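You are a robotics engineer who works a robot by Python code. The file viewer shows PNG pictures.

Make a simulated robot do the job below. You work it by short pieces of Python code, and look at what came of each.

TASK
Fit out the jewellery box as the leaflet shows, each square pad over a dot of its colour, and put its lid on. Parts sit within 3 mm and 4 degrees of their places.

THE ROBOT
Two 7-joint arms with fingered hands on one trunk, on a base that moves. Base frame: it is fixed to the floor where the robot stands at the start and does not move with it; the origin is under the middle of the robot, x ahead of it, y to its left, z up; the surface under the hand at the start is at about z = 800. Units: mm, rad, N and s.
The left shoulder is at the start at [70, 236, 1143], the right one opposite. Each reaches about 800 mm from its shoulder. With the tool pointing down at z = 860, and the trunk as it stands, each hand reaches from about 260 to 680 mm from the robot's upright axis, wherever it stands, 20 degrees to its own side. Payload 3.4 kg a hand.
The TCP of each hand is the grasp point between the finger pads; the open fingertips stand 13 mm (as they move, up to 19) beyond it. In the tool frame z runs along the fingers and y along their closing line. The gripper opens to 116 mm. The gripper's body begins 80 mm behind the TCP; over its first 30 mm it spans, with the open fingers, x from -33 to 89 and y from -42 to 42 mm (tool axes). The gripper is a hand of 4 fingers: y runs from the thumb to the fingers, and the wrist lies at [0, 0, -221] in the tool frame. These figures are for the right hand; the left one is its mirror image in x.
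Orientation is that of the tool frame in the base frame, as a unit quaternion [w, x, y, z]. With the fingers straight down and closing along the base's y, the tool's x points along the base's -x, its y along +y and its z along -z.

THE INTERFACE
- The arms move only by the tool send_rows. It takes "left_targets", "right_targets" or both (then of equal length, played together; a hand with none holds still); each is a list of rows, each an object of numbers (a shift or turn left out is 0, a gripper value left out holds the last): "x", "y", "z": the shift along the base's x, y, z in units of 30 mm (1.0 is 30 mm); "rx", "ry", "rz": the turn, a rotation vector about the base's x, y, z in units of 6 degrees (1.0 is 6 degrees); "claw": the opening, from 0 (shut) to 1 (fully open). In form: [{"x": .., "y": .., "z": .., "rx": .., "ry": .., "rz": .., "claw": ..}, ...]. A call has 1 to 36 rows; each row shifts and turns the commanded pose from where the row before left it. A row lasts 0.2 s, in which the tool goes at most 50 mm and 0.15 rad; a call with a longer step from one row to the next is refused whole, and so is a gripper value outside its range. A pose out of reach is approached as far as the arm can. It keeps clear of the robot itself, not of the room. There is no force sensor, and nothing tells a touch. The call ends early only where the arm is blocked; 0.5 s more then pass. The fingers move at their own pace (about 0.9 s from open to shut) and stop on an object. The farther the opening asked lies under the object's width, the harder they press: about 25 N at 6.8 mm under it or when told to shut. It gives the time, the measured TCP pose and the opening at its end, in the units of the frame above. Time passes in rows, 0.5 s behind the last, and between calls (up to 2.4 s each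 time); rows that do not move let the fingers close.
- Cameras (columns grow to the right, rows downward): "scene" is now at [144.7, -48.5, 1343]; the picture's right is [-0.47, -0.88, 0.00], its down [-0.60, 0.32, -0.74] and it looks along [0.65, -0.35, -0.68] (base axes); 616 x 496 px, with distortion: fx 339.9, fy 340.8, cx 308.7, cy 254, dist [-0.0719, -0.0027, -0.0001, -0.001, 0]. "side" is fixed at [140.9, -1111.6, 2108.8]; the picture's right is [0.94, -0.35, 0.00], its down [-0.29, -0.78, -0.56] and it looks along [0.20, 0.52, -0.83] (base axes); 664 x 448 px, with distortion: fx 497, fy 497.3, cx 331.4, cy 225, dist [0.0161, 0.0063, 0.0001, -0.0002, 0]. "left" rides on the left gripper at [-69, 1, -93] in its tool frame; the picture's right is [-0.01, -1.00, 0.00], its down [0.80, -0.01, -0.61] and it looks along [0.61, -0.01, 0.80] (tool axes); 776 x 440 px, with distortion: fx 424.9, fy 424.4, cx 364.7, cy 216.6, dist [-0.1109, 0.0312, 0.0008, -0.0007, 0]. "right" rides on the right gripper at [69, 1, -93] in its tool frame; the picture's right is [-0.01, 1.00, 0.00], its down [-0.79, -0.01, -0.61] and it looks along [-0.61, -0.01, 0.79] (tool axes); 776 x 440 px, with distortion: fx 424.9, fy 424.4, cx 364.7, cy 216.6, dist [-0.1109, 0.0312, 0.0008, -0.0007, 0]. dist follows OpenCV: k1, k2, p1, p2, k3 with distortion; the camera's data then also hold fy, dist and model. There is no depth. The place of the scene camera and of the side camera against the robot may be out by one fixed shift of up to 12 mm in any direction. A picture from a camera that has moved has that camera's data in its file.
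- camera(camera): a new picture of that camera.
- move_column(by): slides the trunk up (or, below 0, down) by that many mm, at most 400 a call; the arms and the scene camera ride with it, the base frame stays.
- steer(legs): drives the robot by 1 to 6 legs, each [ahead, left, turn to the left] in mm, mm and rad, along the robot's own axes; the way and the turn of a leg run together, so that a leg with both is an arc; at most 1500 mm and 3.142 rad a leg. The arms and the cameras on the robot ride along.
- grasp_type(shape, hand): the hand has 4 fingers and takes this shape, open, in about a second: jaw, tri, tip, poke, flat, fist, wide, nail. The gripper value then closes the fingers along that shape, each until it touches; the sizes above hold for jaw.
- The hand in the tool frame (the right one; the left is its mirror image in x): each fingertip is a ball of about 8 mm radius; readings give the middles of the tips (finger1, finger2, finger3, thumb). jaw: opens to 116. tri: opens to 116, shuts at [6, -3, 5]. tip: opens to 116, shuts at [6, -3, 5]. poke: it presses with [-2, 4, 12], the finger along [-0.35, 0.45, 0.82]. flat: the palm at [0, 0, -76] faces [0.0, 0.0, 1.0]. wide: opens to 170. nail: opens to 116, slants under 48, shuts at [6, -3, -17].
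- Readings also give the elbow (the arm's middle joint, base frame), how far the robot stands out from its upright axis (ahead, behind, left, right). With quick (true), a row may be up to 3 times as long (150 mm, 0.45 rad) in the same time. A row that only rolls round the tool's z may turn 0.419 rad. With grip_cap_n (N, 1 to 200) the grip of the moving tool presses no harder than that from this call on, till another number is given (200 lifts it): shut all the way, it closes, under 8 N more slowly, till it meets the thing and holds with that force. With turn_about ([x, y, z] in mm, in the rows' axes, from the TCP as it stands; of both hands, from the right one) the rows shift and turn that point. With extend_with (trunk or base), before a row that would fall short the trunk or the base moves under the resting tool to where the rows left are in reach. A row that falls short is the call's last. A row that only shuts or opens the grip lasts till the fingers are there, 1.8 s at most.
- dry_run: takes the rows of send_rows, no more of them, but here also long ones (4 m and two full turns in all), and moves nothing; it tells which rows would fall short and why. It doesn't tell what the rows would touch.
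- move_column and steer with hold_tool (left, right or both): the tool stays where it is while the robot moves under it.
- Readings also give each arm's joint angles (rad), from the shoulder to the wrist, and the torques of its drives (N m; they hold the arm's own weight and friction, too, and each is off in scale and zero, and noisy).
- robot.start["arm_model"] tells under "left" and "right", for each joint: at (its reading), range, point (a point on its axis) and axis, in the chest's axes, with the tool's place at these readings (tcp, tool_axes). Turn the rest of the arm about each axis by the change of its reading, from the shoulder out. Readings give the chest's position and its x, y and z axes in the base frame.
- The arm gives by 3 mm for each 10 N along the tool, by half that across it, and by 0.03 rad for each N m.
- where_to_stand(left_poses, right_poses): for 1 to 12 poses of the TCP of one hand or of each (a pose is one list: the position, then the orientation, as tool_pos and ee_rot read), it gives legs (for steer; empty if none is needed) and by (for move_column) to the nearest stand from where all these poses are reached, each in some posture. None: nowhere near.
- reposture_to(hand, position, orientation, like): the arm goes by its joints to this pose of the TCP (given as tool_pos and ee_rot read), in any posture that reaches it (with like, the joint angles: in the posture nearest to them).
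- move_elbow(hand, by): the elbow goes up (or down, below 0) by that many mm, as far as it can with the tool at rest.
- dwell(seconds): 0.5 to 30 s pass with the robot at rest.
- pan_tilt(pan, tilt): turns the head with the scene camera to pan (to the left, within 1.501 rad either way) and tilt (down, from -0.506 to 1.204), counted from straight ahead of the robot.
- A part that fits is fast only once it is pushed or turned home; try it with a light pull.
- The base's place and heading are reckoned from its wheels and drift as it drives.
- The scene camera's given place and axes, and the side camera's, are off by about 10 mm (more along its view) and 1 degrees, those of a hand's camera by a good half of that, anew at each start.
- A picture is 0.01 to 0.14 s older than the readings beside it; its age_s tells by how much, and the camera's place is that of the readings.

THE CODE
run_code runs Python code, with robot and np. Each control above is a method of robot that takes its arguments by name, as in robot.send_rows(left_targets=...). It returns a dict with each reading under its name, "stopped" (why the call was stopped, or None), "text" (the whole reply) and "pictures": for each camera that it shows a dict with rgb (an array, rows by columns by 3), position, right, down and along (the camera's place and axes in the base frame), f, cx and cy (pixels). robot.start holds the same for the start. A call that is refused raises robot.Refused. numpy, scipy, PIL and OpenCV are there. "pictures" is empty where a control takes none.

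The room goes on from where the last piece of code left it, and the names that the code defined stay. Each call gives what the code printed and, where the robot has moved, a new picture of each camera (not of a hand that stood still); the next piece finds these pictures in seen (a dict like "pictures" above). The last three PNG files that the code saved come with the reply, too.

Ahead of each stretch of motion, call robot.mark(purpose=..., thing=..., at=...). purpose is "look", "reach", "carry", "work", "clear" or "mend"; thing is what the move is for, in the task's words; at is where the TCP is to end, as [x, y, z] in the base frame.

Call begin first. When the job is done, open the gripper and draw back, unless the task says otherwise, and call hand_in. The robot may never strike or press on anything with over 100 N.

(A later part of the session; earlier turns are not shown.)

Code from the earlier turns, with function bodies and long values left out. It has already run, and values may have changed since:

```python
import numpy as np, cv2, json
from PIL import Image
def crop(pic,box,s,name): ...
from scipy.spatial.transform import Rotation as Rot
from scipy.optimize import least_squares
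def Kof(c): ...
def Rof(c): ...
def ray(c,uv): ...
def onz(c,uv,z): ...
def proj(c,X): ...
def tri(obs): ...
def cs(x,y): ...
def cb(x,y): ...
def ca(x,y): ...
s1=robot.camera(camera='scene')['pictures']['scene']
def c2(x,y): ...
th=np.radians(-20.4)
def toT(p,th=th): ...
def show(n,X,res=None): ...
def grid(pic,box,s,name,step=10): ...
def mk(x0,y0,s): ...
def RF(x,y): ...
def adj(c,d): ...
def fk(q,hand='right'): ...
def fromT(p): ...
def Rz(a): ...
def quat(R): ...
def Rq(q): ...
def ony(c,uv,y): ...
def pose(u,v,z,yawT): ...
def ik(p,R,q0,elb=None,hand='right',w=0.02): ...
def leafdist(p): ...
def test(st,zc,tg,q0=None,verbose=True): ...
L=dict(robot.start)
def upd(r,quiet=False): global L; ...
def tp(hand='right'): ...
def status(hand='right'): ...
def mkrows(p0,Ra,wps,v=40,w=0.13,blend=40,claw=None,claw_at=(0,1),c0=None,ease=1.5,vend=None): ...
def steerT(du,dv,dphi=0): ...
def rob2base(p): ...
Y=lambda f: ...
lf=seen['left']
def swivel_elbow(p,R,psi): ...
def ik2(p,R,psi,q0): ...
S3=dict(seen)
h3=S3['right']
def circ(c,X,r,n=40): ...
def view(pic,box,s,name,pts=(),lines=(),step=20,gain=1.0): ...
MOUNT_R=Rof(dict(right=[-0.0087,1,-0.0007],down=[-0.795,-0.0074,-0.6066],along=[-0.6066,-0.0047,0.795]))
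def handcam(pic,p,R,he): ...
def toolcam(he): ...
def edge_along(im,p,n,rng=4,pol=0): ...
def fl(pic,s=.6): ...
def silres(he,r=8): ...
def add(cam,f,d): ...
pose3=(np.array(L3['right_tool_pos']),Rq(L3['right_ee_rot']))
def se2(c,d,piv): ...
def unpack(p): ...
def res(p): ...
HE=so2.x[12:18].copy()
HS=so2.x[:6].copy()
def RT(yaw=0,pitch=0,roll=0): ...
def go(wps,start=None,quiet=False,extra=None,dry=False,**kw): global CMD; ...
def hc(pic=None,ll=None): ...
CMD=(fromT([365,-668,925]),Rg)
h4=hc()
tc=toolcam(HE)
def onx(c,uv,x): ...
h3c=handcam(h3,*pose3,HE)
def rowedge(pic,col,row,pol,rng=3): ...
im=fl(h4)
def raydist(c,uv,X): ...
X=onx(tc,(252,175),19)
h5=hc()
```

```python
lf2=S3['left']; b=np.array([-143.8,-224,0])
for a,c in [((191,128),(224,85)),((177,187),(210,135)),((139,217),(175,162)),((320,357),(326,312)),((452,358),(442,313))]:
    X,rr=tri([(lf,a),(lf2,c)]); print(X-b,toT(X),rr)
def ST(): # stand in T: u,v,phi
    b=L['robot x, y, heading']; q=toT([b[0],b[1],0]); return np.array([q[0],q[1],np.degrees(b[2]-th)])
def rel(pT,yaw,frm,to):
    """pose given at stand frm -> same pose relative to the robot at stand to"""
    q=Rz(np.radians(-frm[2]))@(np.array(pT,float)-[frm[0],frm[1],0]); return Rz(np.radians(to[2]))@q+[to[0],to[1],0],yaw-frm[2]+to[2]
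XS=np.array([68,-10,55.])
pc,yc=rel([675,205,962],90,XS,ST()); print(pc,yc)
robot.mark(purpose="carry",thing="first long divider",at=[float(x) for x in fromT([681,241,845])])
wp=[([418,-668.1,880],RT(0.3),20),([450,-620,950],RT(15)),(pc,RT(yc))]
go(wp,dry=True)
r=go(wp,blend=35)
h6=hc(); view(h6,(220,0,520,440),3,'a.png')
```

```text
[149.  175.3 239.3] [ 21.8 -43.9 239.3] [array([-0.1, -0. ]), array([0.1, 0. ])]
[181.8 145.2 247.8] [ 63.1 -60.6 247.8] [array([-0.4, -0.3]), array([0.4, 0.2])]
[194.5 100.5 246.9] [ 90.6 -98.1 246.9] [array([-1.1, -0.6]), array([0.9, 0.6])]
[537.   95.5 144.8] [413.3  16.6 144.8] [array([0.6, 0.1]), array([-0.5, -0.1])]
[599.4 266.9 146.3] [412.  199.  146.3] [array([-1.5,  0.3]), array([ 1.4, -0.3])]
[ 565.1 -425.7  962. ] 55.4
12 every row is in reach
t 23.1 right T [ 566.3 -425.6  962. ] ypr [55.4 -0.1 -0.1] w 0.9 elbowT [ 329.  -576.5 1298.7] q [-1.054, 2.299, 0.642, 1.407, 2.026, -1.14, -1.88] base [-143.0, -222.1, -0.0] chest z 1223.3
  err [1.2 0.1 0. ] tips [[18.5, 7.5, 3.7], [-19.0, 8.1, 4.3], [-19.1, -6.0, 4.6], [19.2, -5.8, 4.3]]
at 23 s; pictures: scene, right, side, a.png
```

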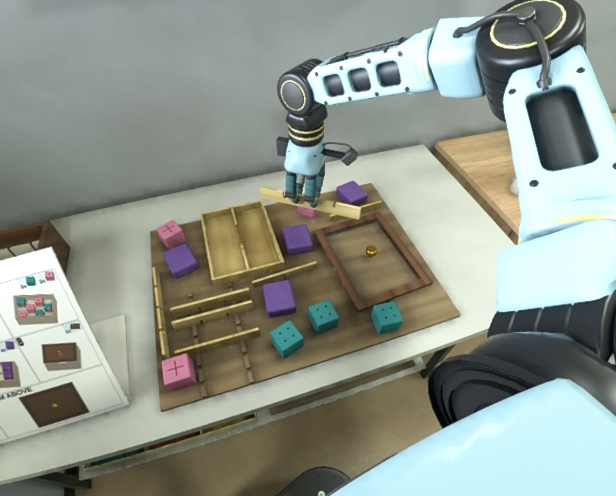

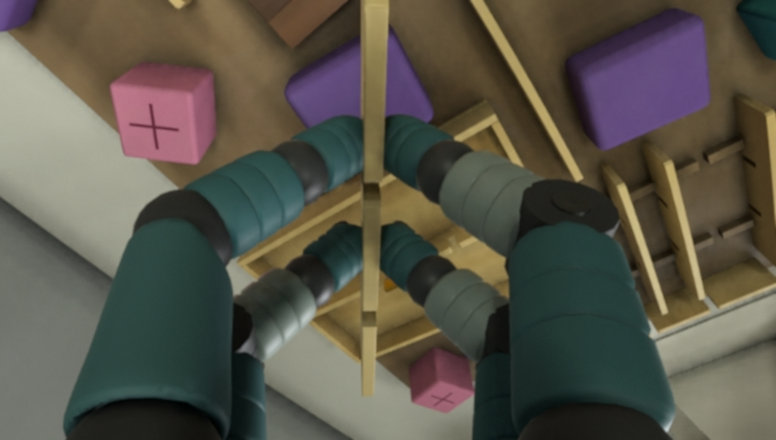

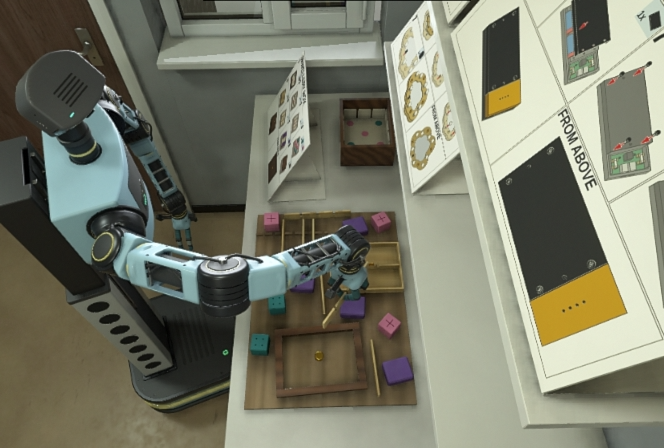

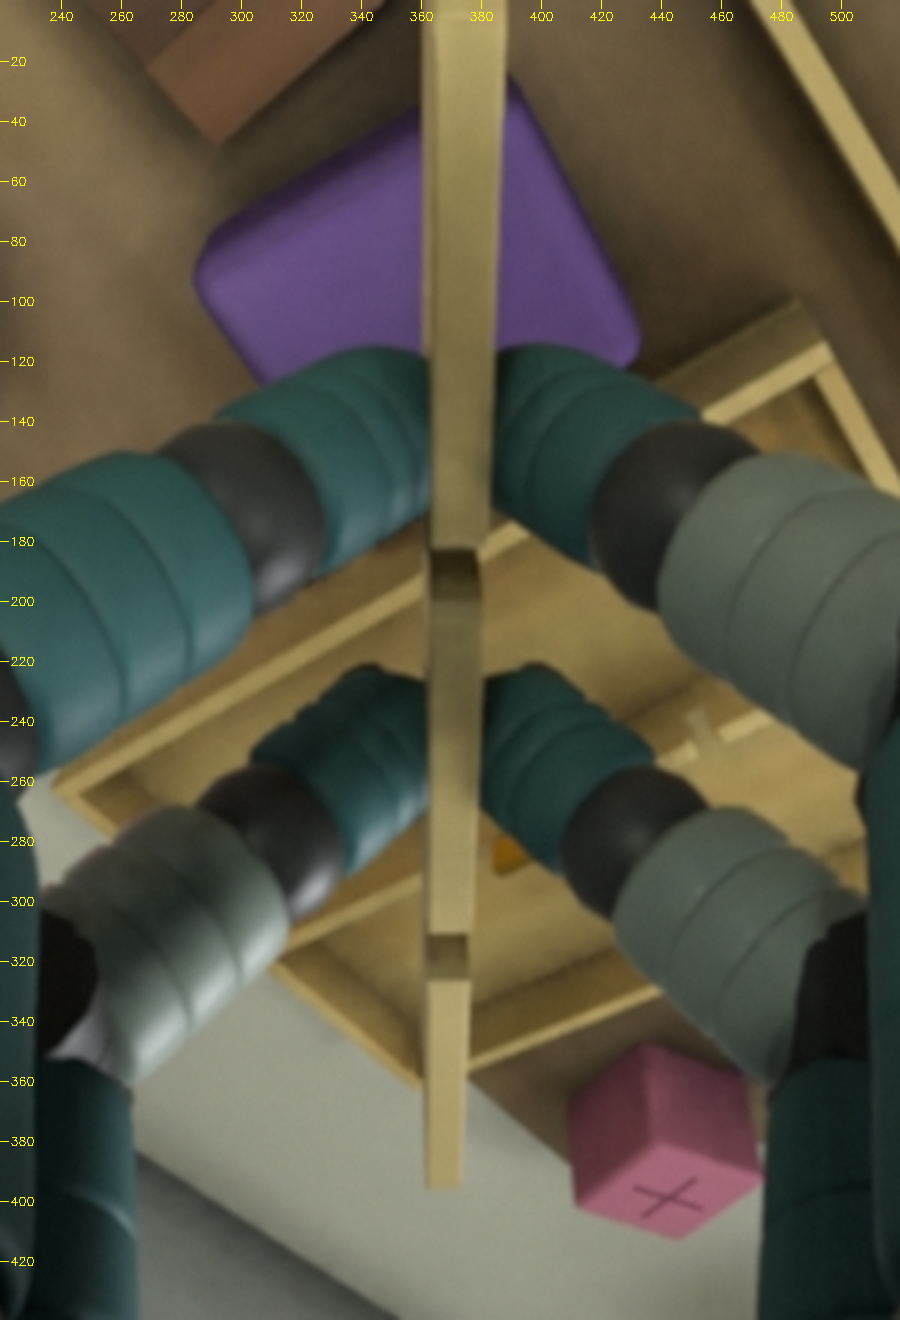

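```python
qn=np.array(L['right_joint angles']); c0=np.array(L['chest position'])
def simrep(qg):
    a=fk(qn)[0];b=fk(qg)[0];out=[]
    for t in np.linspace(0,1,11):
        p,R,pts=fk(qn+(qg-qn)*t); s=np.clip((p-a)@(b-a)/max((b-a)@(b-a),1e-6),0,1)
        out.append((np.linalg.norm(p-a-s*(b-a)),p[2]+c0[2],np.degrees(np.arccos(-R[2,2]))))
    o=np.array(out); return o[:,0].max().round(),o[:,1].min().round(),o[:,2].max().round()
for pT,yaw in [(pc,55),((520,-500,962),45),((480,-520,962),45),((470,-440,962),45),((430,-480,962),40)]:
  for psi in (-30,-15,0):
    qg,e,pts=ik2(fromT(pT)-c0,RT(yaw),np.radians(psi),[1.2,.9,-1.3,1.4,1.4,-1.5,-1.85]); print(np.round(pT),psi,qg.round(2).tolist(),round(e,1),simrep(qg))
```

```text
code27:7: RuntimeWarning: invalid value encountered in arccos
  out.append((np.linalg.norm(p-a-s*(b-a)),p[2]+c0[2],np.degrees(np.arccos(-R[2,2]))))
[ 565. -426.  962.] -30 [0.91, 0.86, -0.69, 1.4, 1.09, -1.81, -1.89] 0.0 (np.float64(264.0), np.float64(918.0), np.float64(nan))
[ 565. -426.  962.] -15 [1.13, 0.98, -1.06, 1.4, 1.31, -1.66, -1.83] 0.0 (np.float64(262.0), np.float64(917.0), np.float64(nan))
[ 565. -426.  962.] 0 [1.45, 1.02, -1.52, 1.4, 1.52, -1.51, -1.8] 0.0 (np.float64(267.0), np.float64(909.0), np.float64(nan))
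[ 520 -500  962] -30 [0.52, 1.04, -0.31, 1.64, 1.12, -1.86, -1.77] 0.0 (np.float64(157.0), np.float64(952.0), np.float64(nan))
[ 520 -500  962] -15 [0.74, 1.21, -0.67, 1.64, 1.32, -1.69, -1.71] 0.0 (np.float64(159.0), np.float64(953.0), np.float64(nan))
[ 520 -500  962] 0 [1.32, 1.32, -1.4, 1.64, 1.51, -1.51, -1.68] 0.0 (np.float64(181.0), np.float64(945.0), np.float64(nan))
[ 480 -520  962] -30 [0.21, 1.07, -0.01, 1.83, 1.13, -1.89, -1.76] 0.0 (np.float64(108.0), np.float64(959.0), np.float64(nan))
[ 480 -520  962] -15 [0.27, 1.29, -0.22, 1.83, 1.32, -1.7, -1.69] 0.0 (np.float64(101.0), np.float64(962.0), np.float64(nan))
[ 480 -520  962] 0 [0.95, 1.47, -1.04, 1.83, 1.49, -1.51, -1.66] 0.0 (np.float64(138.0), np.float64(960.0), np.float64(nan))
[ 470 -440  962] -30 [0.46, 1.01, -0.33, 1.9, 1.14, -1.9, -1.52] 0.0 (np.float64(178.0), np.float64(944.0), np.float64(nan))
[ 470 -440  962] -15 [0.7, 1.2, -0.69, 1.9, 1.32, -1.7, -1.45] 0.0 (np.float64(181.0), np.float64(949.0), np.float64(nan))
[ 470 -440  962] 0 [1.34, 1.32, -1.44, 1.9, 1.49, -1.51, -1.42] 0.0 (np.float64(210.0), np.float64(943.0), np.float64(nan))
[ 430 -480  962] -30 [0.08, 1.05, 0.04, 2.07, 1.15, -1.92, -1.48] 0.0 (np.float64(117.0), np.float64(955.0), np.float64(nan))
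[ 430 -480  962] -15 [0.09, 1.28, -0.08, 2.07, 1.32, -1.72, -1.4] 0.0 (np.float64(106.0), np.float64(960.0), np.float64(nan))
[ 430 -480  962] 0 [0.62, 1.51, -0.72, 2.07, 1.47, -1.5, -1.37] 0.0 (np.float64(135.0), np.float64(962.0), np.float64(nan))
at 23 s; pictures: none, as the robot has not moved
```

```python
XS=np.array([78,-10,55.])
pc,yc=rel([680,135,965],90,XS,ST()); 
qg,e,pts=ik2(fromT(pc)-c0,RT(yc),np.radians(-15),[.8,1.2,-.7,1.6,1.4,-1.5,-1.85]); print(pc,yc,qg.round(2).tolist(),simrep(qg))
r=upd(robot.reposture_to(hand='right',position=[float(x) for x in fromT(pc)],orientation=quat(RT(yc)),like=[float(x) for x in qg]))
CMD=(fromT(pc),RT(yc))
h7=hc(); L7=dict(L)
def drive(to,quiet=False):
    """one arc to stand 'to' (T odometry coordinates)"""
    global CMD
    s=ST(); d=(Rz(np.radians(-s[2]))@[to[0]-s[0],to[1]-s[1],0])[:2]; a=np.radians(to[2]-s[2])
    if abs(a)>1e-4:
        V=np.array([[np.sin(a),-(1-np.cos(a))],[1-np.cos(a),np.sin(a)]])/a; d=np.linalg.solve(V,d)
    r=upd(robot.steer(legs=[[float(d[0]),float(d[1]),float(a)]]),quiet); CMD=None
    print('stand',ST()); return r
```

```text
[ 521.3 -480.5  965. ] 55.4 [0.83, 1.18, -0.76, 1.65, 1.32, -1.69, -1.84] (np.float64(177.0), np.float64(952.0), np.float64(nan))
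Traceback (most recent call last):
  File "code28", line 5, in <module>
    r=upd(robot.reposture_to(hand='right',position=[float(x) for x in fromT(pc)],orientation=quat(RT(yc)),like=[float(x) for x in qg]))
          ~~~~~~~~~~~~~~~~~~^^^^^^^^^^^^^^^^^^^^^^^^^^^^^^^^^^^^^^^^^^^^^^^^^^^^^^^^^^^^^^^^^^^^^^^^^^^^^^^^^^^^^^^^^^^^^^^^^^^^^^^^^^
Refused: it found no way there; nothing moved
at 23 s; pictures: scene, side
```

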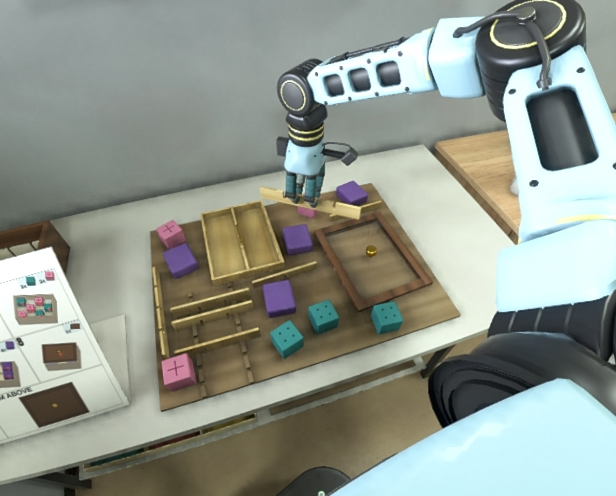

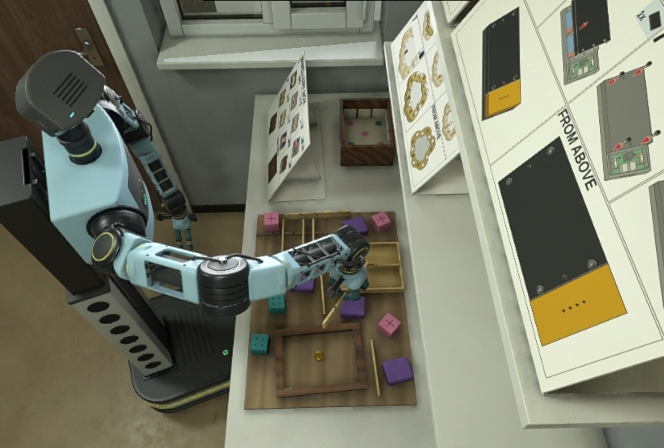

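```python
def drive(to,quiet=False):
    """one arc to stand 'to' (T odometry coordinates)"""
    global CMD
    s=ST(); d=(Rz(np.radians(-s[2]))@[to[0]-s[0],to[1]-s[1],0])[:2]; a=np.radians(to[2]-s[2])
    if abs(a)>1e-4:
        V=np.array([[np.sin(a),-(1-np.cos(a))],[1-np.cos(a),np.sin(a)]])/a; d=np.linalg.solve(V,d)
    r=upd(robot.steer(legs=[[float(d[0]),float(d[1]),float(a)]]),quiet); CMD=None
    print('stand',ST()); return r
for pT,psi in [((520,-505,965),-22),((505,-520,965),-22),((490,-530,965),-24),((470,-550,965),-26)]:
    pc=np.array(pT,float)
    qg,e,pts=ik2(fromT(pc)-c0,RT(yc),np.radians(psi),[.5,1.1,-.3,1.6,1.3,-1.7,-1.85]); print(pc,qg.round(2).tolist(),simrep(qg)[:2])
    try:
        r=upd(robot.reposture_to(hand='right',position=[float(x) for x in fromT(pc)],orientation=quat(RT(yc)),like=[float(x) for x in qg]))
        CMD=(fromT(pc),RT(yc)); break
    except robot.Refused as ex: print('refused',ex)
h7=hc(); L7=dict(L)
```

```text
[ 520. -505.  965.] [0.6, 1.14, -0.46, 1.64, 1.23, -1.77, -1.93] (np.float64(151.0), np.float64(957.0))
t 25.9 right T [ 519.7 -505.5  964.8] ypr [55.6  0.2  0.1] w 1.1 elbowT [ 261.9 -655.4 1134. ] q [0.613, 1.145, -0.464, 1.649, 1.232, -1.78, -1.922] base [-143.0, -222.1, -0.0] chest z 1221.8
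at 26 s; pictures: scene, right, side
```

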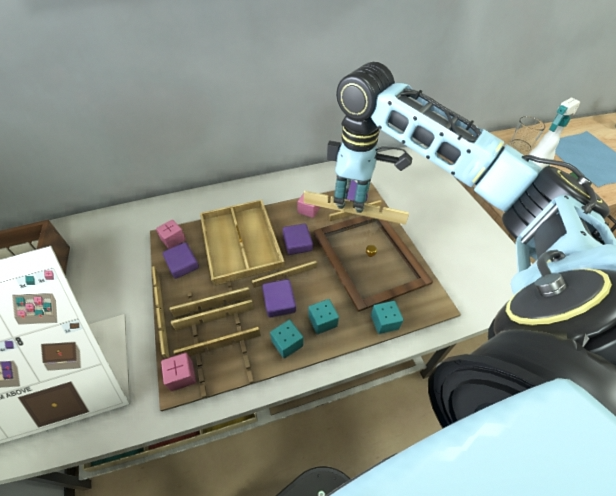

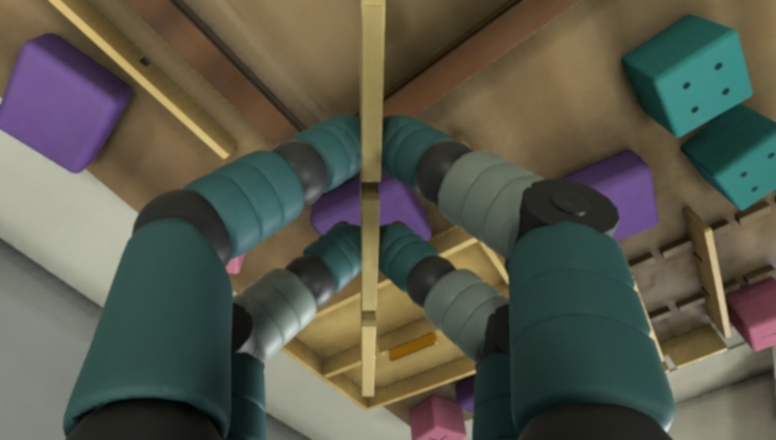

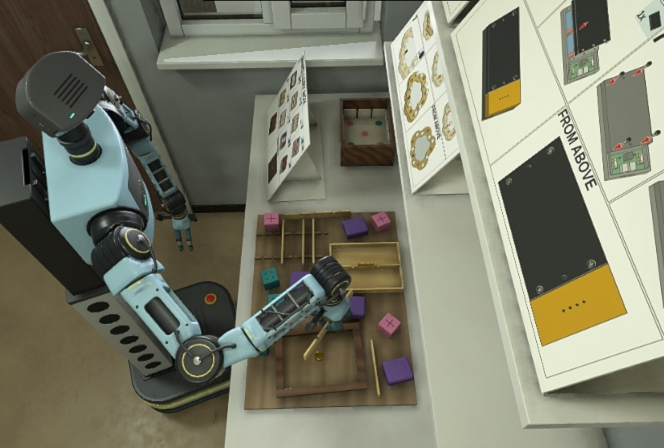

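```python
r=drive(XS)
h8=hc(); L8=dict(L); s8=robot.camera(camera='scene')['pictures']['scene']
view(h8,(150,0,600,440),3,'a.png')
```

```text
t 28.7 right T [685.8 123.8 964.8] ypr [90.7  0.1  0.1] w 0.8 elbowT [ 560.5 -151.7 1134.1] q [0.611, 1.145, -0.463, 1.648, 1.234, -1.78, -1.922] base [62.6, -34.3, 0.61] chest z 1221.0
stand [ 70.6 -10.3  55.4]
at 29 s; pictures: scene, right, left, side, a.png
```

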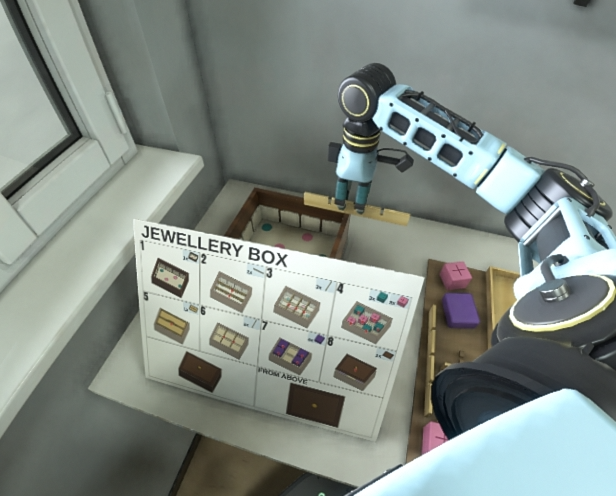

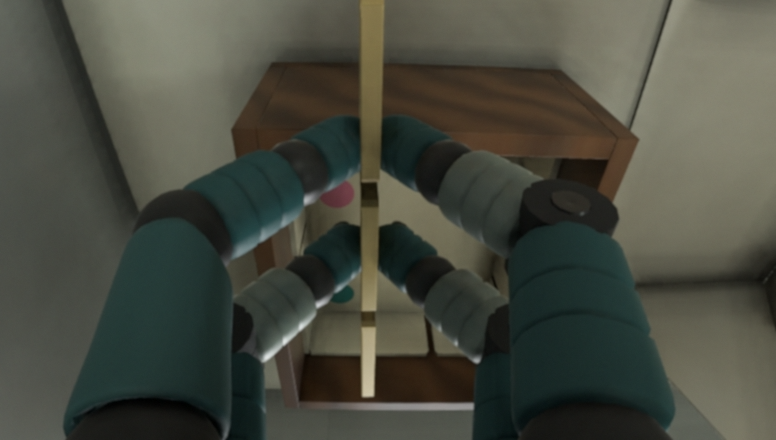

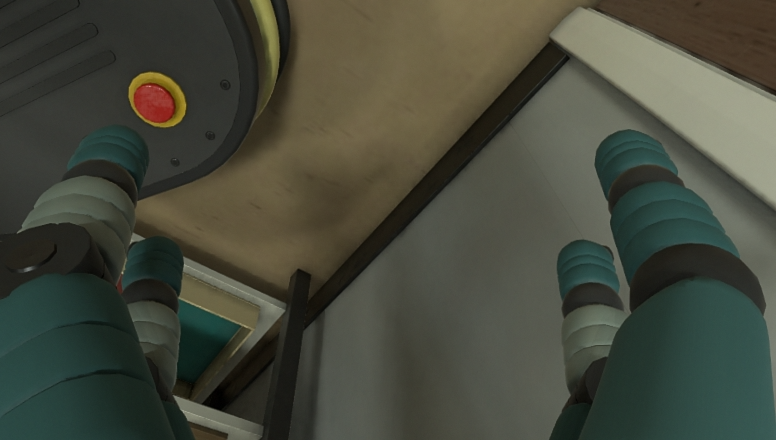

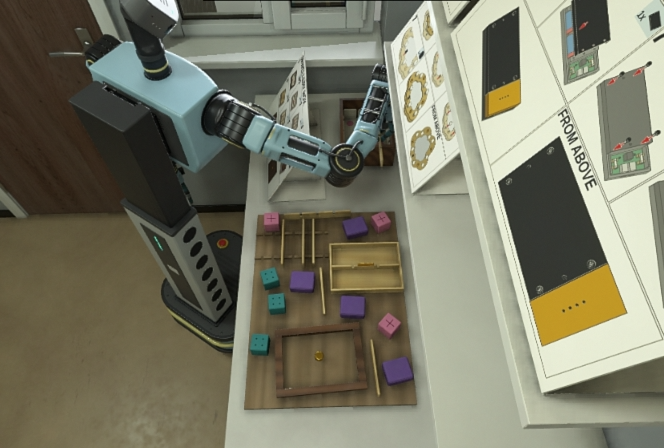

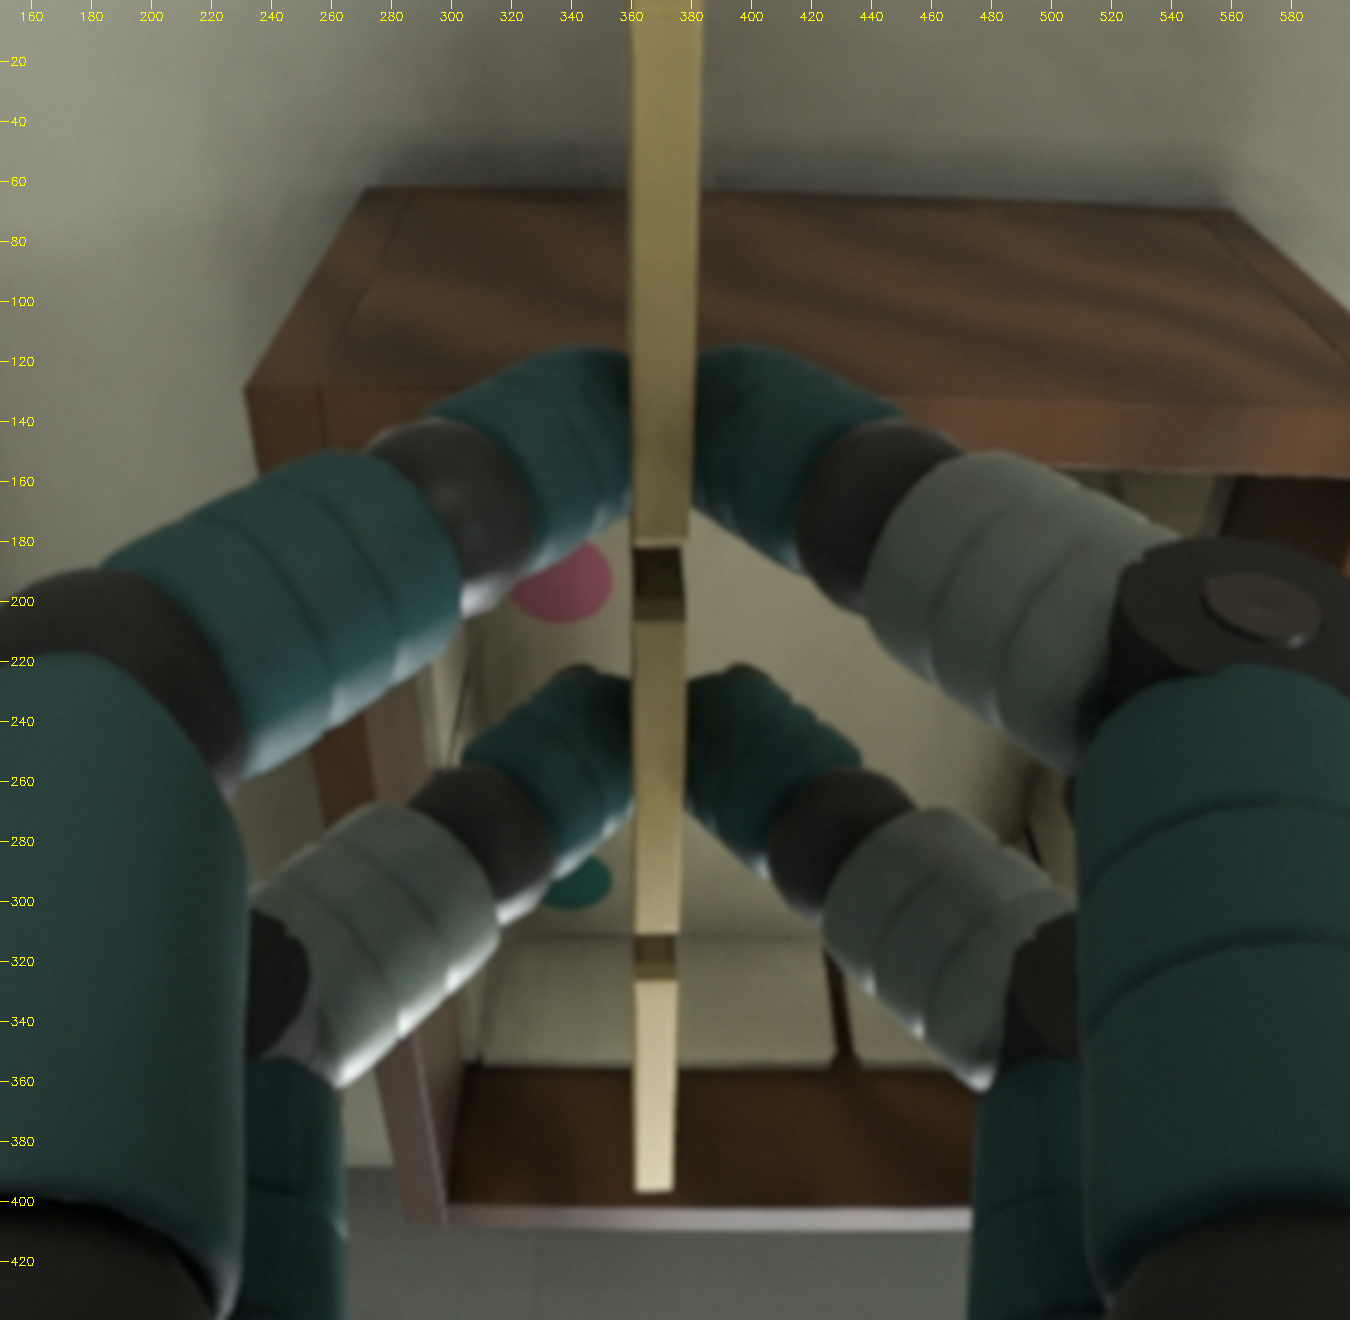

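```python
def finger_caps(tipsL):
    caps=[]
    for t in np.array(tipsL,float):
        sx=np.sign(t[0]) if abs(t[0])>1 else 1; 
    for t,(sx,sy) in zip(np.array(tipsL,float),[(1,1),(-1,1),(-1,-1),(1,-1)]):
        b=np.array([19*sx,28*sy,-80.]); d=t-b; D=np.linalg.norm(d); n=d/D
        a=(45.3**2-50**2+D*D)/(2*D); h=np.sqrt(max(45.3**2-a*a,0)); o=np.array([0,sy,0.]); o=o-n*(o@n); o/=np.linalg.norm(o)
        pip=b+n*a+o*h; caps+=[(b,pip,11.5),(pip,pip,13.),(pip,t,9.5),(t,t,8.5)]
    return caps
def caps_hit(o,X,caps,margin=1.0):
    """rays from o to points X (tool frame) hidden by capsules?"""
    hid=np.zeros(len(X),bool); d=X-o; Ln=np.linalg.norm(d,axis=1); d=d/Ln[:,None]
    for a,b,r in caps:
        for t in np.linspace(0,1,12 if np.any(a!=b) else 1):
            w=a+(b-a)*t-o; s=np.clip(d@w,0,Ln); hid|=np.linalg.norm(w[None]-d*s[:,None],axis=1)<r+margin
    return hid
def aabb_hit(o,X,lo,hi,eps=.3):
    d=X-o; d=np.where(np.abs(d)<1e-9,1e-9,d); t0=(np.array(lo)+eps-o)/d; t1=(np.array(hi)-eps-o)/d
    tn=np.minimum(t0,t1).max(1); tf=np.maximum(t0,t1).min(1)
    return (tn<tf)&(tn<1)&(tf>0)
class View:
    def __init__(s,pic,ll,kind='hand',held=None,tipsL=None):
        s.pic=pic; s.kind=kind; s.im=fl(pic); s.held=held; s.ll=dict(ll)
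        s.p=np.array(ll['right_tool_pos'],float); s.R=Rq(ll['right_ee_rot'])
        s.caps=finger_caps(tipsL if tipsL is not None else ll['right_fingertips'])
        if kind=='hand':   # blend in the orientation given with the picture
            Rc=Rof(pic).T@MOUNT_R; s.R=Rot.from_rotvec(.4*Rot.from_matrix(Rc@s.R.T).as_rotvec()).as_matrix()@s.R
    def cam(s,he=None):
        if s.kind=='hand': return handcam(s.pic,s.p,s.R,HE if he is None else he)
        return adj(s.pic,HS)
    def hidden(s,X,c):
        Xt=(X-s.p)@s.R; o=(c['position']-s.p)@s.R
        h=caps_hit(o,Xt,s.caps)
        if s.held is not None: h|=aabb_hit(o,Xt,s.held[0],s.held[1],0)
        if s.kind!='hand':
            h|=caps_hit(o,Xt,[(np.array([0,0,-100.]),np.array([0,0,-220.]),55),(np.array([30,0,-100.]),np.array([80,0,-100.]),22)])
            oT=toT(c['position']);XT=toT(X); t=(469-oT[0])/(XT[:,0]-oT[0]); q=oT+(XT-oT)*t[:,None]; h|=(q[:,2]<1074)&(q[:,1]>-25)&(t<1)
        return h
def measure(vw,c,segs,T,occ=(),rng=4,step=5,thr=5,nofingers=False):
    """segs: list of (a,b,pol) in the object's frame; T=(R,t) object->base. Returns (seg index, t, point on edge in px, strength)"""
    Rm,tm=T; o=(c['position']-tm)@Rm; out=[]; H_,W_=vw.im.shape[:2]
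    for i,(a,b,pol) in enumerate(segs):
        a=np.array(a,float);b=np.array(b,float)
        ts=np.linspace(0,1,200); Xs=(a+(b-a)*ts[:,None])@Rm.T+tm
        fr=(Xs-c['position'])@Rof(c).T; ok=(fr[:,2]>10)&(np.abs(fr[:,0])<1.2*fr[:,2])&(np.abs(fr[:,1])<.9*fr[:,2])
        if ok.sum()<3: continue
        uv=proj(c,Xs[ok]); sl=np.r_[0,np.cumsum(np.linalg.norm(np.diff(uv,axis=0),axis=1))]
        if sl[-1]<4: continue
        n=max(int((sl[-1]-3)/step),1); tt=np.interp(sl[-1]/2+(np.arange(n)-(n-1)/2)*step,sl,ts[ok])
        Xo=a+(b-a)*tt[:,None]; Xw=Xo@Rm.T+tm; uv=proj(c,Xw).reshape(-1,2); du=proj(c,Xw+.1*Rm@((b-a)/np.linalg.norm(b-a))).reshape(-1,2)-uv
        nn=np.c_[-du[:,1],du[:,0]]; nn/=np.linalg.norm(nn,axis=1)[:,None]
        hid=np.zeros(len(tt),bool) if nofingers else vw.hidden(Xw,c)
        for lo,hi in occ: hid|=aabb_hit(o,Xo,lo,hi)
        hid|=(uv[:,0]<3)|(uv[:,0]>W_-4)|(uv[:,1]<3)|(uv[:,1]>H_-4)
        for k in np.where(~hid)[0]:
            sg=0
            if pol is not None and not np.isscalar(pol): sg=np.sign((proj(c,Xw[k]+.1*Rm@np.array(pol,float))-uv[k])@nn[k])
            e,m=edge_along(vw.im,uv[k],nn[k],rng,sg)
            if e is not None and m>thr: out.append((i,tt[k],uv[k]+e*nn[k],m,nn[k]))
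    return out
def edgeres(c,segs,T,ms):
    if not ms: return np.zeros(0)
    ii=np.array([m[0] for m in ms]);tt=np.array([m[1] for m in ms]);q=np.array([m[2] for m in ms]);nn=np.array([m[4] for m in ms])
    a=np.array([s[0] for s in segs],float)[ii];b=np.array([s[1] for s in segs],float)[ii]
    Xw=(a+(b-a)*tt[:,None])@T[0].T+T[1]
    uv=proj(c,Xw).reshape(-1,2); du=proj(c,Xw+1e-3*(b-a)@T[0].T).reshape(-1,2)-uv; n2=np.c_[-du[:,1],du[:,0]]; n2/=np.linalg.norm(n2,axis=1)[:,None]
    return ((uv-q)*n2).sum(1)
def drawfit(vw,c,segs,T,ms,box,s,name,gain=1.4):
    lines=[]
    for a,b,_ in segs:
        X=(np.array(a)+(np.array(b)-np.array(a))*np.linspace(0,1,12)[:,None])@T[0].T+T[1]
        fr=(X-c['position'])@Rof(c).T; ok=(fr[:,2]>10)&(np.abs(fr[:,0])<1.3*fr[:,2])&(np.abs(fr[:,1])<1.*fr[:,2])
        if ok.sum()>1: lines.append(proj(c,X[ok]))
    return view(vw.pic,box,s,name,[m[2] for m in ms],lines,gain=gain)
def TT(u,v,z,yaw): return Rz(th+np.radians(yaw)),fromT([u,v,z])
# box frame: origin at the rim's centre; dims: outer half sizes, wall, depth to table, floor, liner top, liner thickness, pitch, slot
BD=dict(hu=90.,hv=116.,t=9.5,zt=-94.,zf=-84.,zl=-41.,lt=4.5,pitch=52.,sw=5.8)
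def boxmodel(D):
    hu,hv,t,zt,zf,zl,lt,pt,sw=[D[k] for k in('hu','hv','t','zt','zf','zl','lt','pitch','sw')]; iu,iv=hu-t,hv-t; S=[]
    for s in(1,-1):
        S+=[((-hu,s*hv,0),(hu,s*hv,0),None),((s*hu,-hv,0),(s*hu,hv,0),None),((-iu,s*iv,0),(iu,s*iv,0),None),((s*iu,-iv,0),(s*iu,iv,0),None)]
        S+=[((-hu,s*hv,zt),(hu,s*hv,zt),(0,s,-1)),((s*hu,-hv,zt),(s*hu,hv,zt),(s,0,-1))]
        for s2 in(1,-1): S+=[((s*hu,s2*hv,0),(s*hu,s2*hv,zt),None)]
        for a,b in[(-iu+lt+2,-pt/2-7),(-pt/2+7,pt/2-7),(pt/2+7,iu-lt-2)]: S+=[((a,s*iv,zl),(b,s*iv,zl),(0,-s,-1))]
        for a,b in[(-iv+lt+2,-pt-7),(-pt+7,-7),(7,pt-7),(pt+7,iv-lt-2)]: S+=[((s*iu,a,zl),(s*iu,b,zl),(-s,0,-1))]
        for c_ in(-pt/2,pt/2):
            for e in(1,-1): S+=[((c_+e*sw/2,s*(iv-lt),zl-9),(c_+e*sw/2,s*(iv-lt),zf+6),(e,0,0))]
        for c_ in(-pt,0,pt):
            for e in(1,-1): S+=[((s*(iu-lt),c_+e*sw/2,zl-9),(s*(iu-lt),c_+e*sw/2,zf+6),(0,e,0))]
    occ=[((-hu,-hv,zt),(-iu,hv,0)),((iu,-hv,zt),(hu,hv,0)),((-hu,-hv,zt),(hu,-iv,0)),((-hu,iv,zt),(hu,hv,0)),((-hu,-hv,zt),(hu,hv,zf))]
    occ+=[((-iu,-iv,zf),(-iu+lt,iv,zl)),((iu-lt,-iv,zf),(iu,iv,zl)),((-iu,-iv,zf),(iu,-iv+lt,zl)),((-iu,iv-lt,zf),(iu,iv,zl))]
    return S,occ
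PLATE=((-115,-4.5,-4),(100,4.5,32))
v8=View(h8,L8,held=PLATE); v8.pic=robot.camera(camera='right')['pictures']['right']; v8=View(v8.pic,L8,held=PLATE)
c=v8.cam(); Q=mk(150,0,3)
def fitpts(x,pp,cs_):
    T=TT(*x); return np.concatenate([proj(cc,T[0]@np.array(P_)+T[1])-uv for cc,(P_,uv) in zip(cs_,pp)])
pp=[((90,-116,0),Q(245,387)),((-90,-116,0),(638,139)),((90,-116,-94),Q(365,187)),((-90,-116,-94),Q(1232,210)),((80.5,106.5,0),Q(447,1207))]
s_=least_squares(fitpts,[654,241,898,0],args=(pp,[c]*5)); print(s_.x,s_.fun); BP=s_.x.copy()
S,occ=boxmodel(BD); ms=measure(v8,c,S,TT(*BP),occ,rng=3)
drawfit(v8,c,S,TT(*BP),ms,(210,40,660,430),3,'a.png');print(len(ms))
```

```text
[654.9 247.6 897.7  -0.2] [-0.   0.6  0.1 -1.   0.3  0.9  0.7  0.2 -1.3 -0.7]
234
at 29 s; pictures: a.png
```

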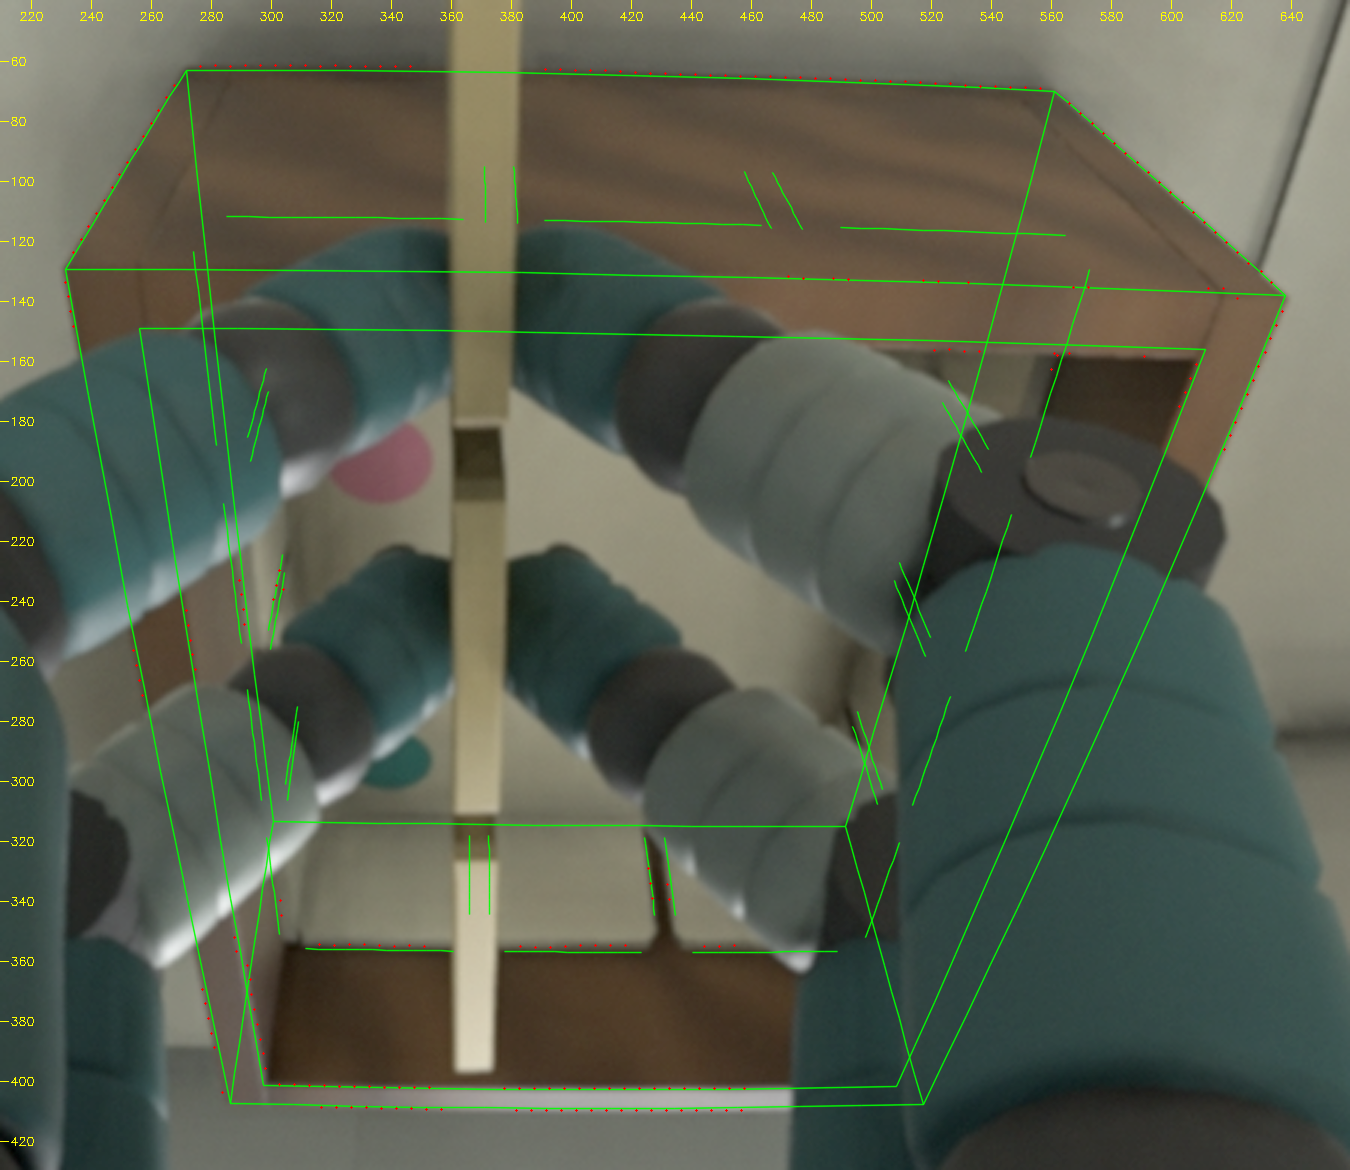

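```python
def fitbox(views,BP0,D0,free=(),dsig=1.5,zsig=None,he_free=False,iters=(3,2,1.5),extra=None,noise=True,verbose=True,model=None,groups=None):
    """views share one box pose unless groups given (list of ints)"""
    model=model or boxmodel; groups=groups or [0]*len(views); ng=max(groups)+1
    BP0=np.array(BP0,float).reshape(-1,4); BP0=np.repeat(BP0,ng,0) if len(BP0)<ng else BP0
    nf=len(free); nv=len(views)
    def un(x):
        D=dict(D0); D.update(zip(free,x[4*ng:4*ng+nf])); he=HE+x[4*ng+nf:4*ng+nf+6]; nz=x[4*ng+nf+6:].reshape(nv,6)
        return x[:4*ng].reshape(ng,4),D,he,[adj(v.cam(he),n) for v,n in zip(views,nz)]
    x=np.r_[BP0.ravel(),[D0[k] for k in free],np.zeros(6+6*nv)]; x0=x.copy()
    for rng in iters:
        B_,D,he,cs_=un(x); S,occ=model(D)
        MS=[measure(v,c,S,TT(*B_[g]),occ,rng=rng*(1 if v.kind=='hand' else .7),step=5 if v.kind=='hand' else 3) for v,c,g in zip(views,cs_,groups)]
        def f(x):
            B_,D,he,cs_=un(x); S,_=model(D); r=[edgeres(c,S,TT(*B_[g]),m)/.5 for c,m,g in zip(cs_,MS,groups)]
            r=[np.sign(q)*np.sqrt(2*(np.sqrt(1+q*q)-1)) for q in r]
            r.append((x[4*ng:4*ng+nf]-x0[4*ng:4*ng+nf])/dsig*3)
            r.append(x[4*ng+nf:4*ng+nf+6]/(np.array([1.5,1.5,1.5,.005,.005,.005]) if he_free else 1e-4)*3)
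            for v,n in zip(views,x[4*ng+nf+6:].reshape(nv,6)):
                r.append(3*n/((np.array([.4,.4,.4,.0015,.0015,.0015]) if noise else 1e-4) if v.kind=='hand' else np.array([4,4,4,.008,.008,.008])))
            if zsig: r.append(3*(B_[:,2]-BP0[:,2])/zsig)
            if ng>1: r.append(3*(B_[:,2]-B_[:,2].mean())/.3)
            if he_free: r.append(silres(he,7.6)/.3)
            return np.concatenate(r)
        s=least_squares(f,x,x_scale='jac'); x=s.x
    B_,D,he,cs_=un(x); S,_=model(D)
    if verbose:
        print('box',np.round(B_,2).tolist(),{k:round(D[k],2) for k in free},'n',[len(m) for m in MS],'mad',[round(float(np.median(np.abs(edgeres(c,S,TT(*B_[g]),m)))),2) for c,m,g in zip(cs_,MS,groups) if m])
    return dict(BP=B_[groups[-1]],BPs=B_,D=D,he=he,cams=cs_,MS=MS,S=S,nz=x[4*ng+nf+6:].reshape(nv,6))
vs8=View(s8,L8,'scene',held=((-115,-6,-6),(100,6,34)))
fb=fitbox([v8],BP,BD,free=('hu','hv','t','zt','zl','sw'),zsig=1.)
fb=fitbox([vs8,v8],fb['BP'],BD,free=('hu','hv','t','zt','zl','sw'),zsig=1.,iters=(5,3,2,1.5)); print(fb['nz'])
drawfit(vs8,fb['cams'][0],fb['S'],TT(*fb['BP']),fb['MS'][0],(215,175,420,270),6,'a.png')
a=view(h8,(345,0,400,220),6,None);b=view(h8,(345,220,400,440),6,None); Image.fromarray(np.hstack([a,b])).save('b.png')
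```

```text
box [[655.3, 247.43, 898.3, -0.43]] {'hu': np.float64(90.03), 'hv': np.float64(116.15), 't': np.float64(11.0), 'zt': np.float64(-95.57), 'zl': np.float64(-42.15), 'sw': np.float64(5.39)} n [239] mad [0.13]
box [[655.26, 247.54, 898.41, -0.43]] {'hu': np.float64(90.02), 'hv': np.float64(116.23), 't': np.float64(10.97), 'zt': np.float64(-95.47), 'zl': np.float64(-42.2), 'sw': np.float64(5.37)} n [101, 242] mad [0.14, 0.14]
[[-1.1 -1.1  2.   0.  -0.   0. ]
 [ 0.  -0.  -0.  -0.   0.  -0. ]]
at 29 s; pictures: a.png, b.png
```

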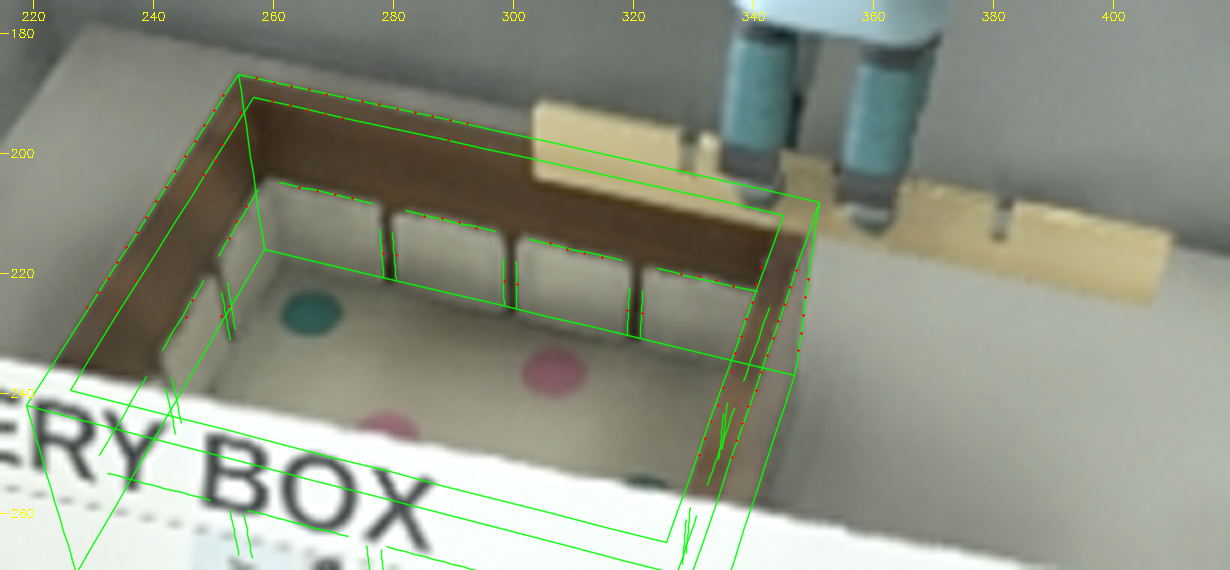

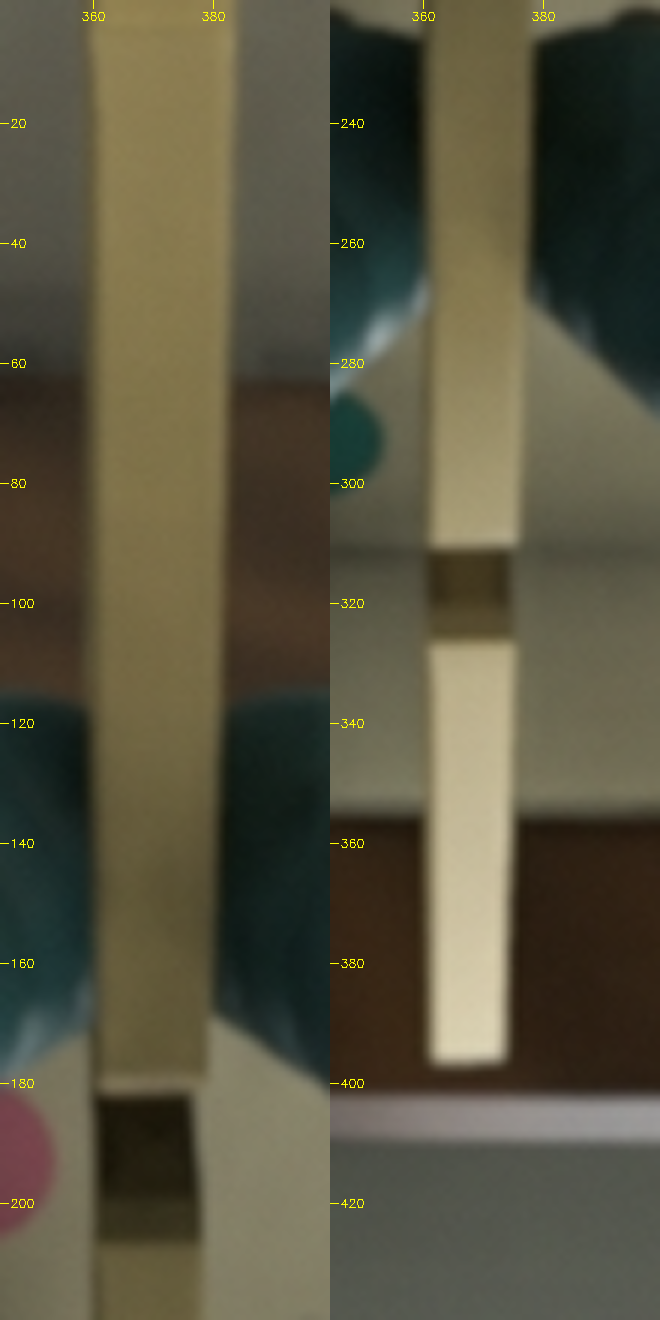

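```python
BD.update({k:float(fb['D'][k]) for k in('hu','hv','t','zt','zl','sw')}); BP=fb['BP'].copy()
def boxT(a,b,z,BP_=None):
    B_=BP if BP_ is None else BP_; return Rz(np.radians(B_[3]))@[a,b,0]+[B_[0],B_[1],B_[2]+z]
def tcp_for(objT,Rtool,inhand):
    """TCP (T coords) that puts the point inhand (tool frame) at objT"""
    return np.array(objT)-toT(Rtool@np.array(inhand,float))
IH=np.array([8.2,.6,-1.8])   # plate's top centre in the tool frame
Rt=RT(90+BP[3]-12); tgt=tcp_for(boxT(26,0,31+14),Rt,IH); print(tgt)
r=go([(tgt,Rt)],v=30)
h9=robot.camera(camera='right')['pictures']['right']; s9=robot.camera(camera='scene')['pictures']['scene']; L9=dict(L)
v9=View(h9,L9,held=PLATE); vs9=View(s9,L9,'scene',held=((-100,-6,-6),(118,6,34)))
fb=fitbox([vs8,v8,vs9,v9],BP,BD,free=('hu','hv','t','zt','zl','sw','pitch'),iters=(4,2,1.5)); print(np.round(fb['nz']*[1,1,1,57.3,57.3,57.3],2))
drawfit(v9,fb['cams'][3],fb['S'],TT(*fb['BP']),fb['MS'][3],(100,0,700,440),2.3,'a.png')
drawfit(vs9,fb['cams'][2],fb['S'],TT(*fb['BP']),fb['MS'][2],(215,150,380,270),8,'b.png')
```

```text
[683.6 255.2 941.6]
t 30.5 right T [683.9 254.5 941.5] ypr [77.5  0.2 -0. ] w 0.8 elbowT [ 548.2  -13.7 1111. ] q [0.962, 0.679, -0.665, 1.185, 0.941, -1.799, -1.738] base [62.6, -34.3, 0.61] chest z 1222.3
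  err [ 0.3 -0.7 -0.1] tips [[19.5, 6.8, 4.1], [-19.1, 6.5, 4.0], [-19.1, -6.0, 4.6], [19.2, -5.8, 4.3]]
box [[655.42, 246.92, 899.02, -0.45]] {'hu': np.float64(89.91), 'hv': np.float64(115.85), 't': np.float64(10.6), 'zt': np.float64(-95.85), 'zl': np.float64(-42.08), 'sw': np.float64(5.31), 'pitch': np.float64(51.64)} n [98, 238, 100, 262] mad [0.15, 0.15, 0.15, 0.18]
[[-0.9 -1.2  2.7  0.1 -0.  -0. ]
 [-0.  -0.  -0.3 -0.  -0.   0. ]
 [-0.6 -1.   2.4  0.1 -0.  -0. ]
 [ 0.1  0.   0.3 -0.   0.   0. ]]
at 30 s; pictures: scene, right, side, a.png, b.png
```

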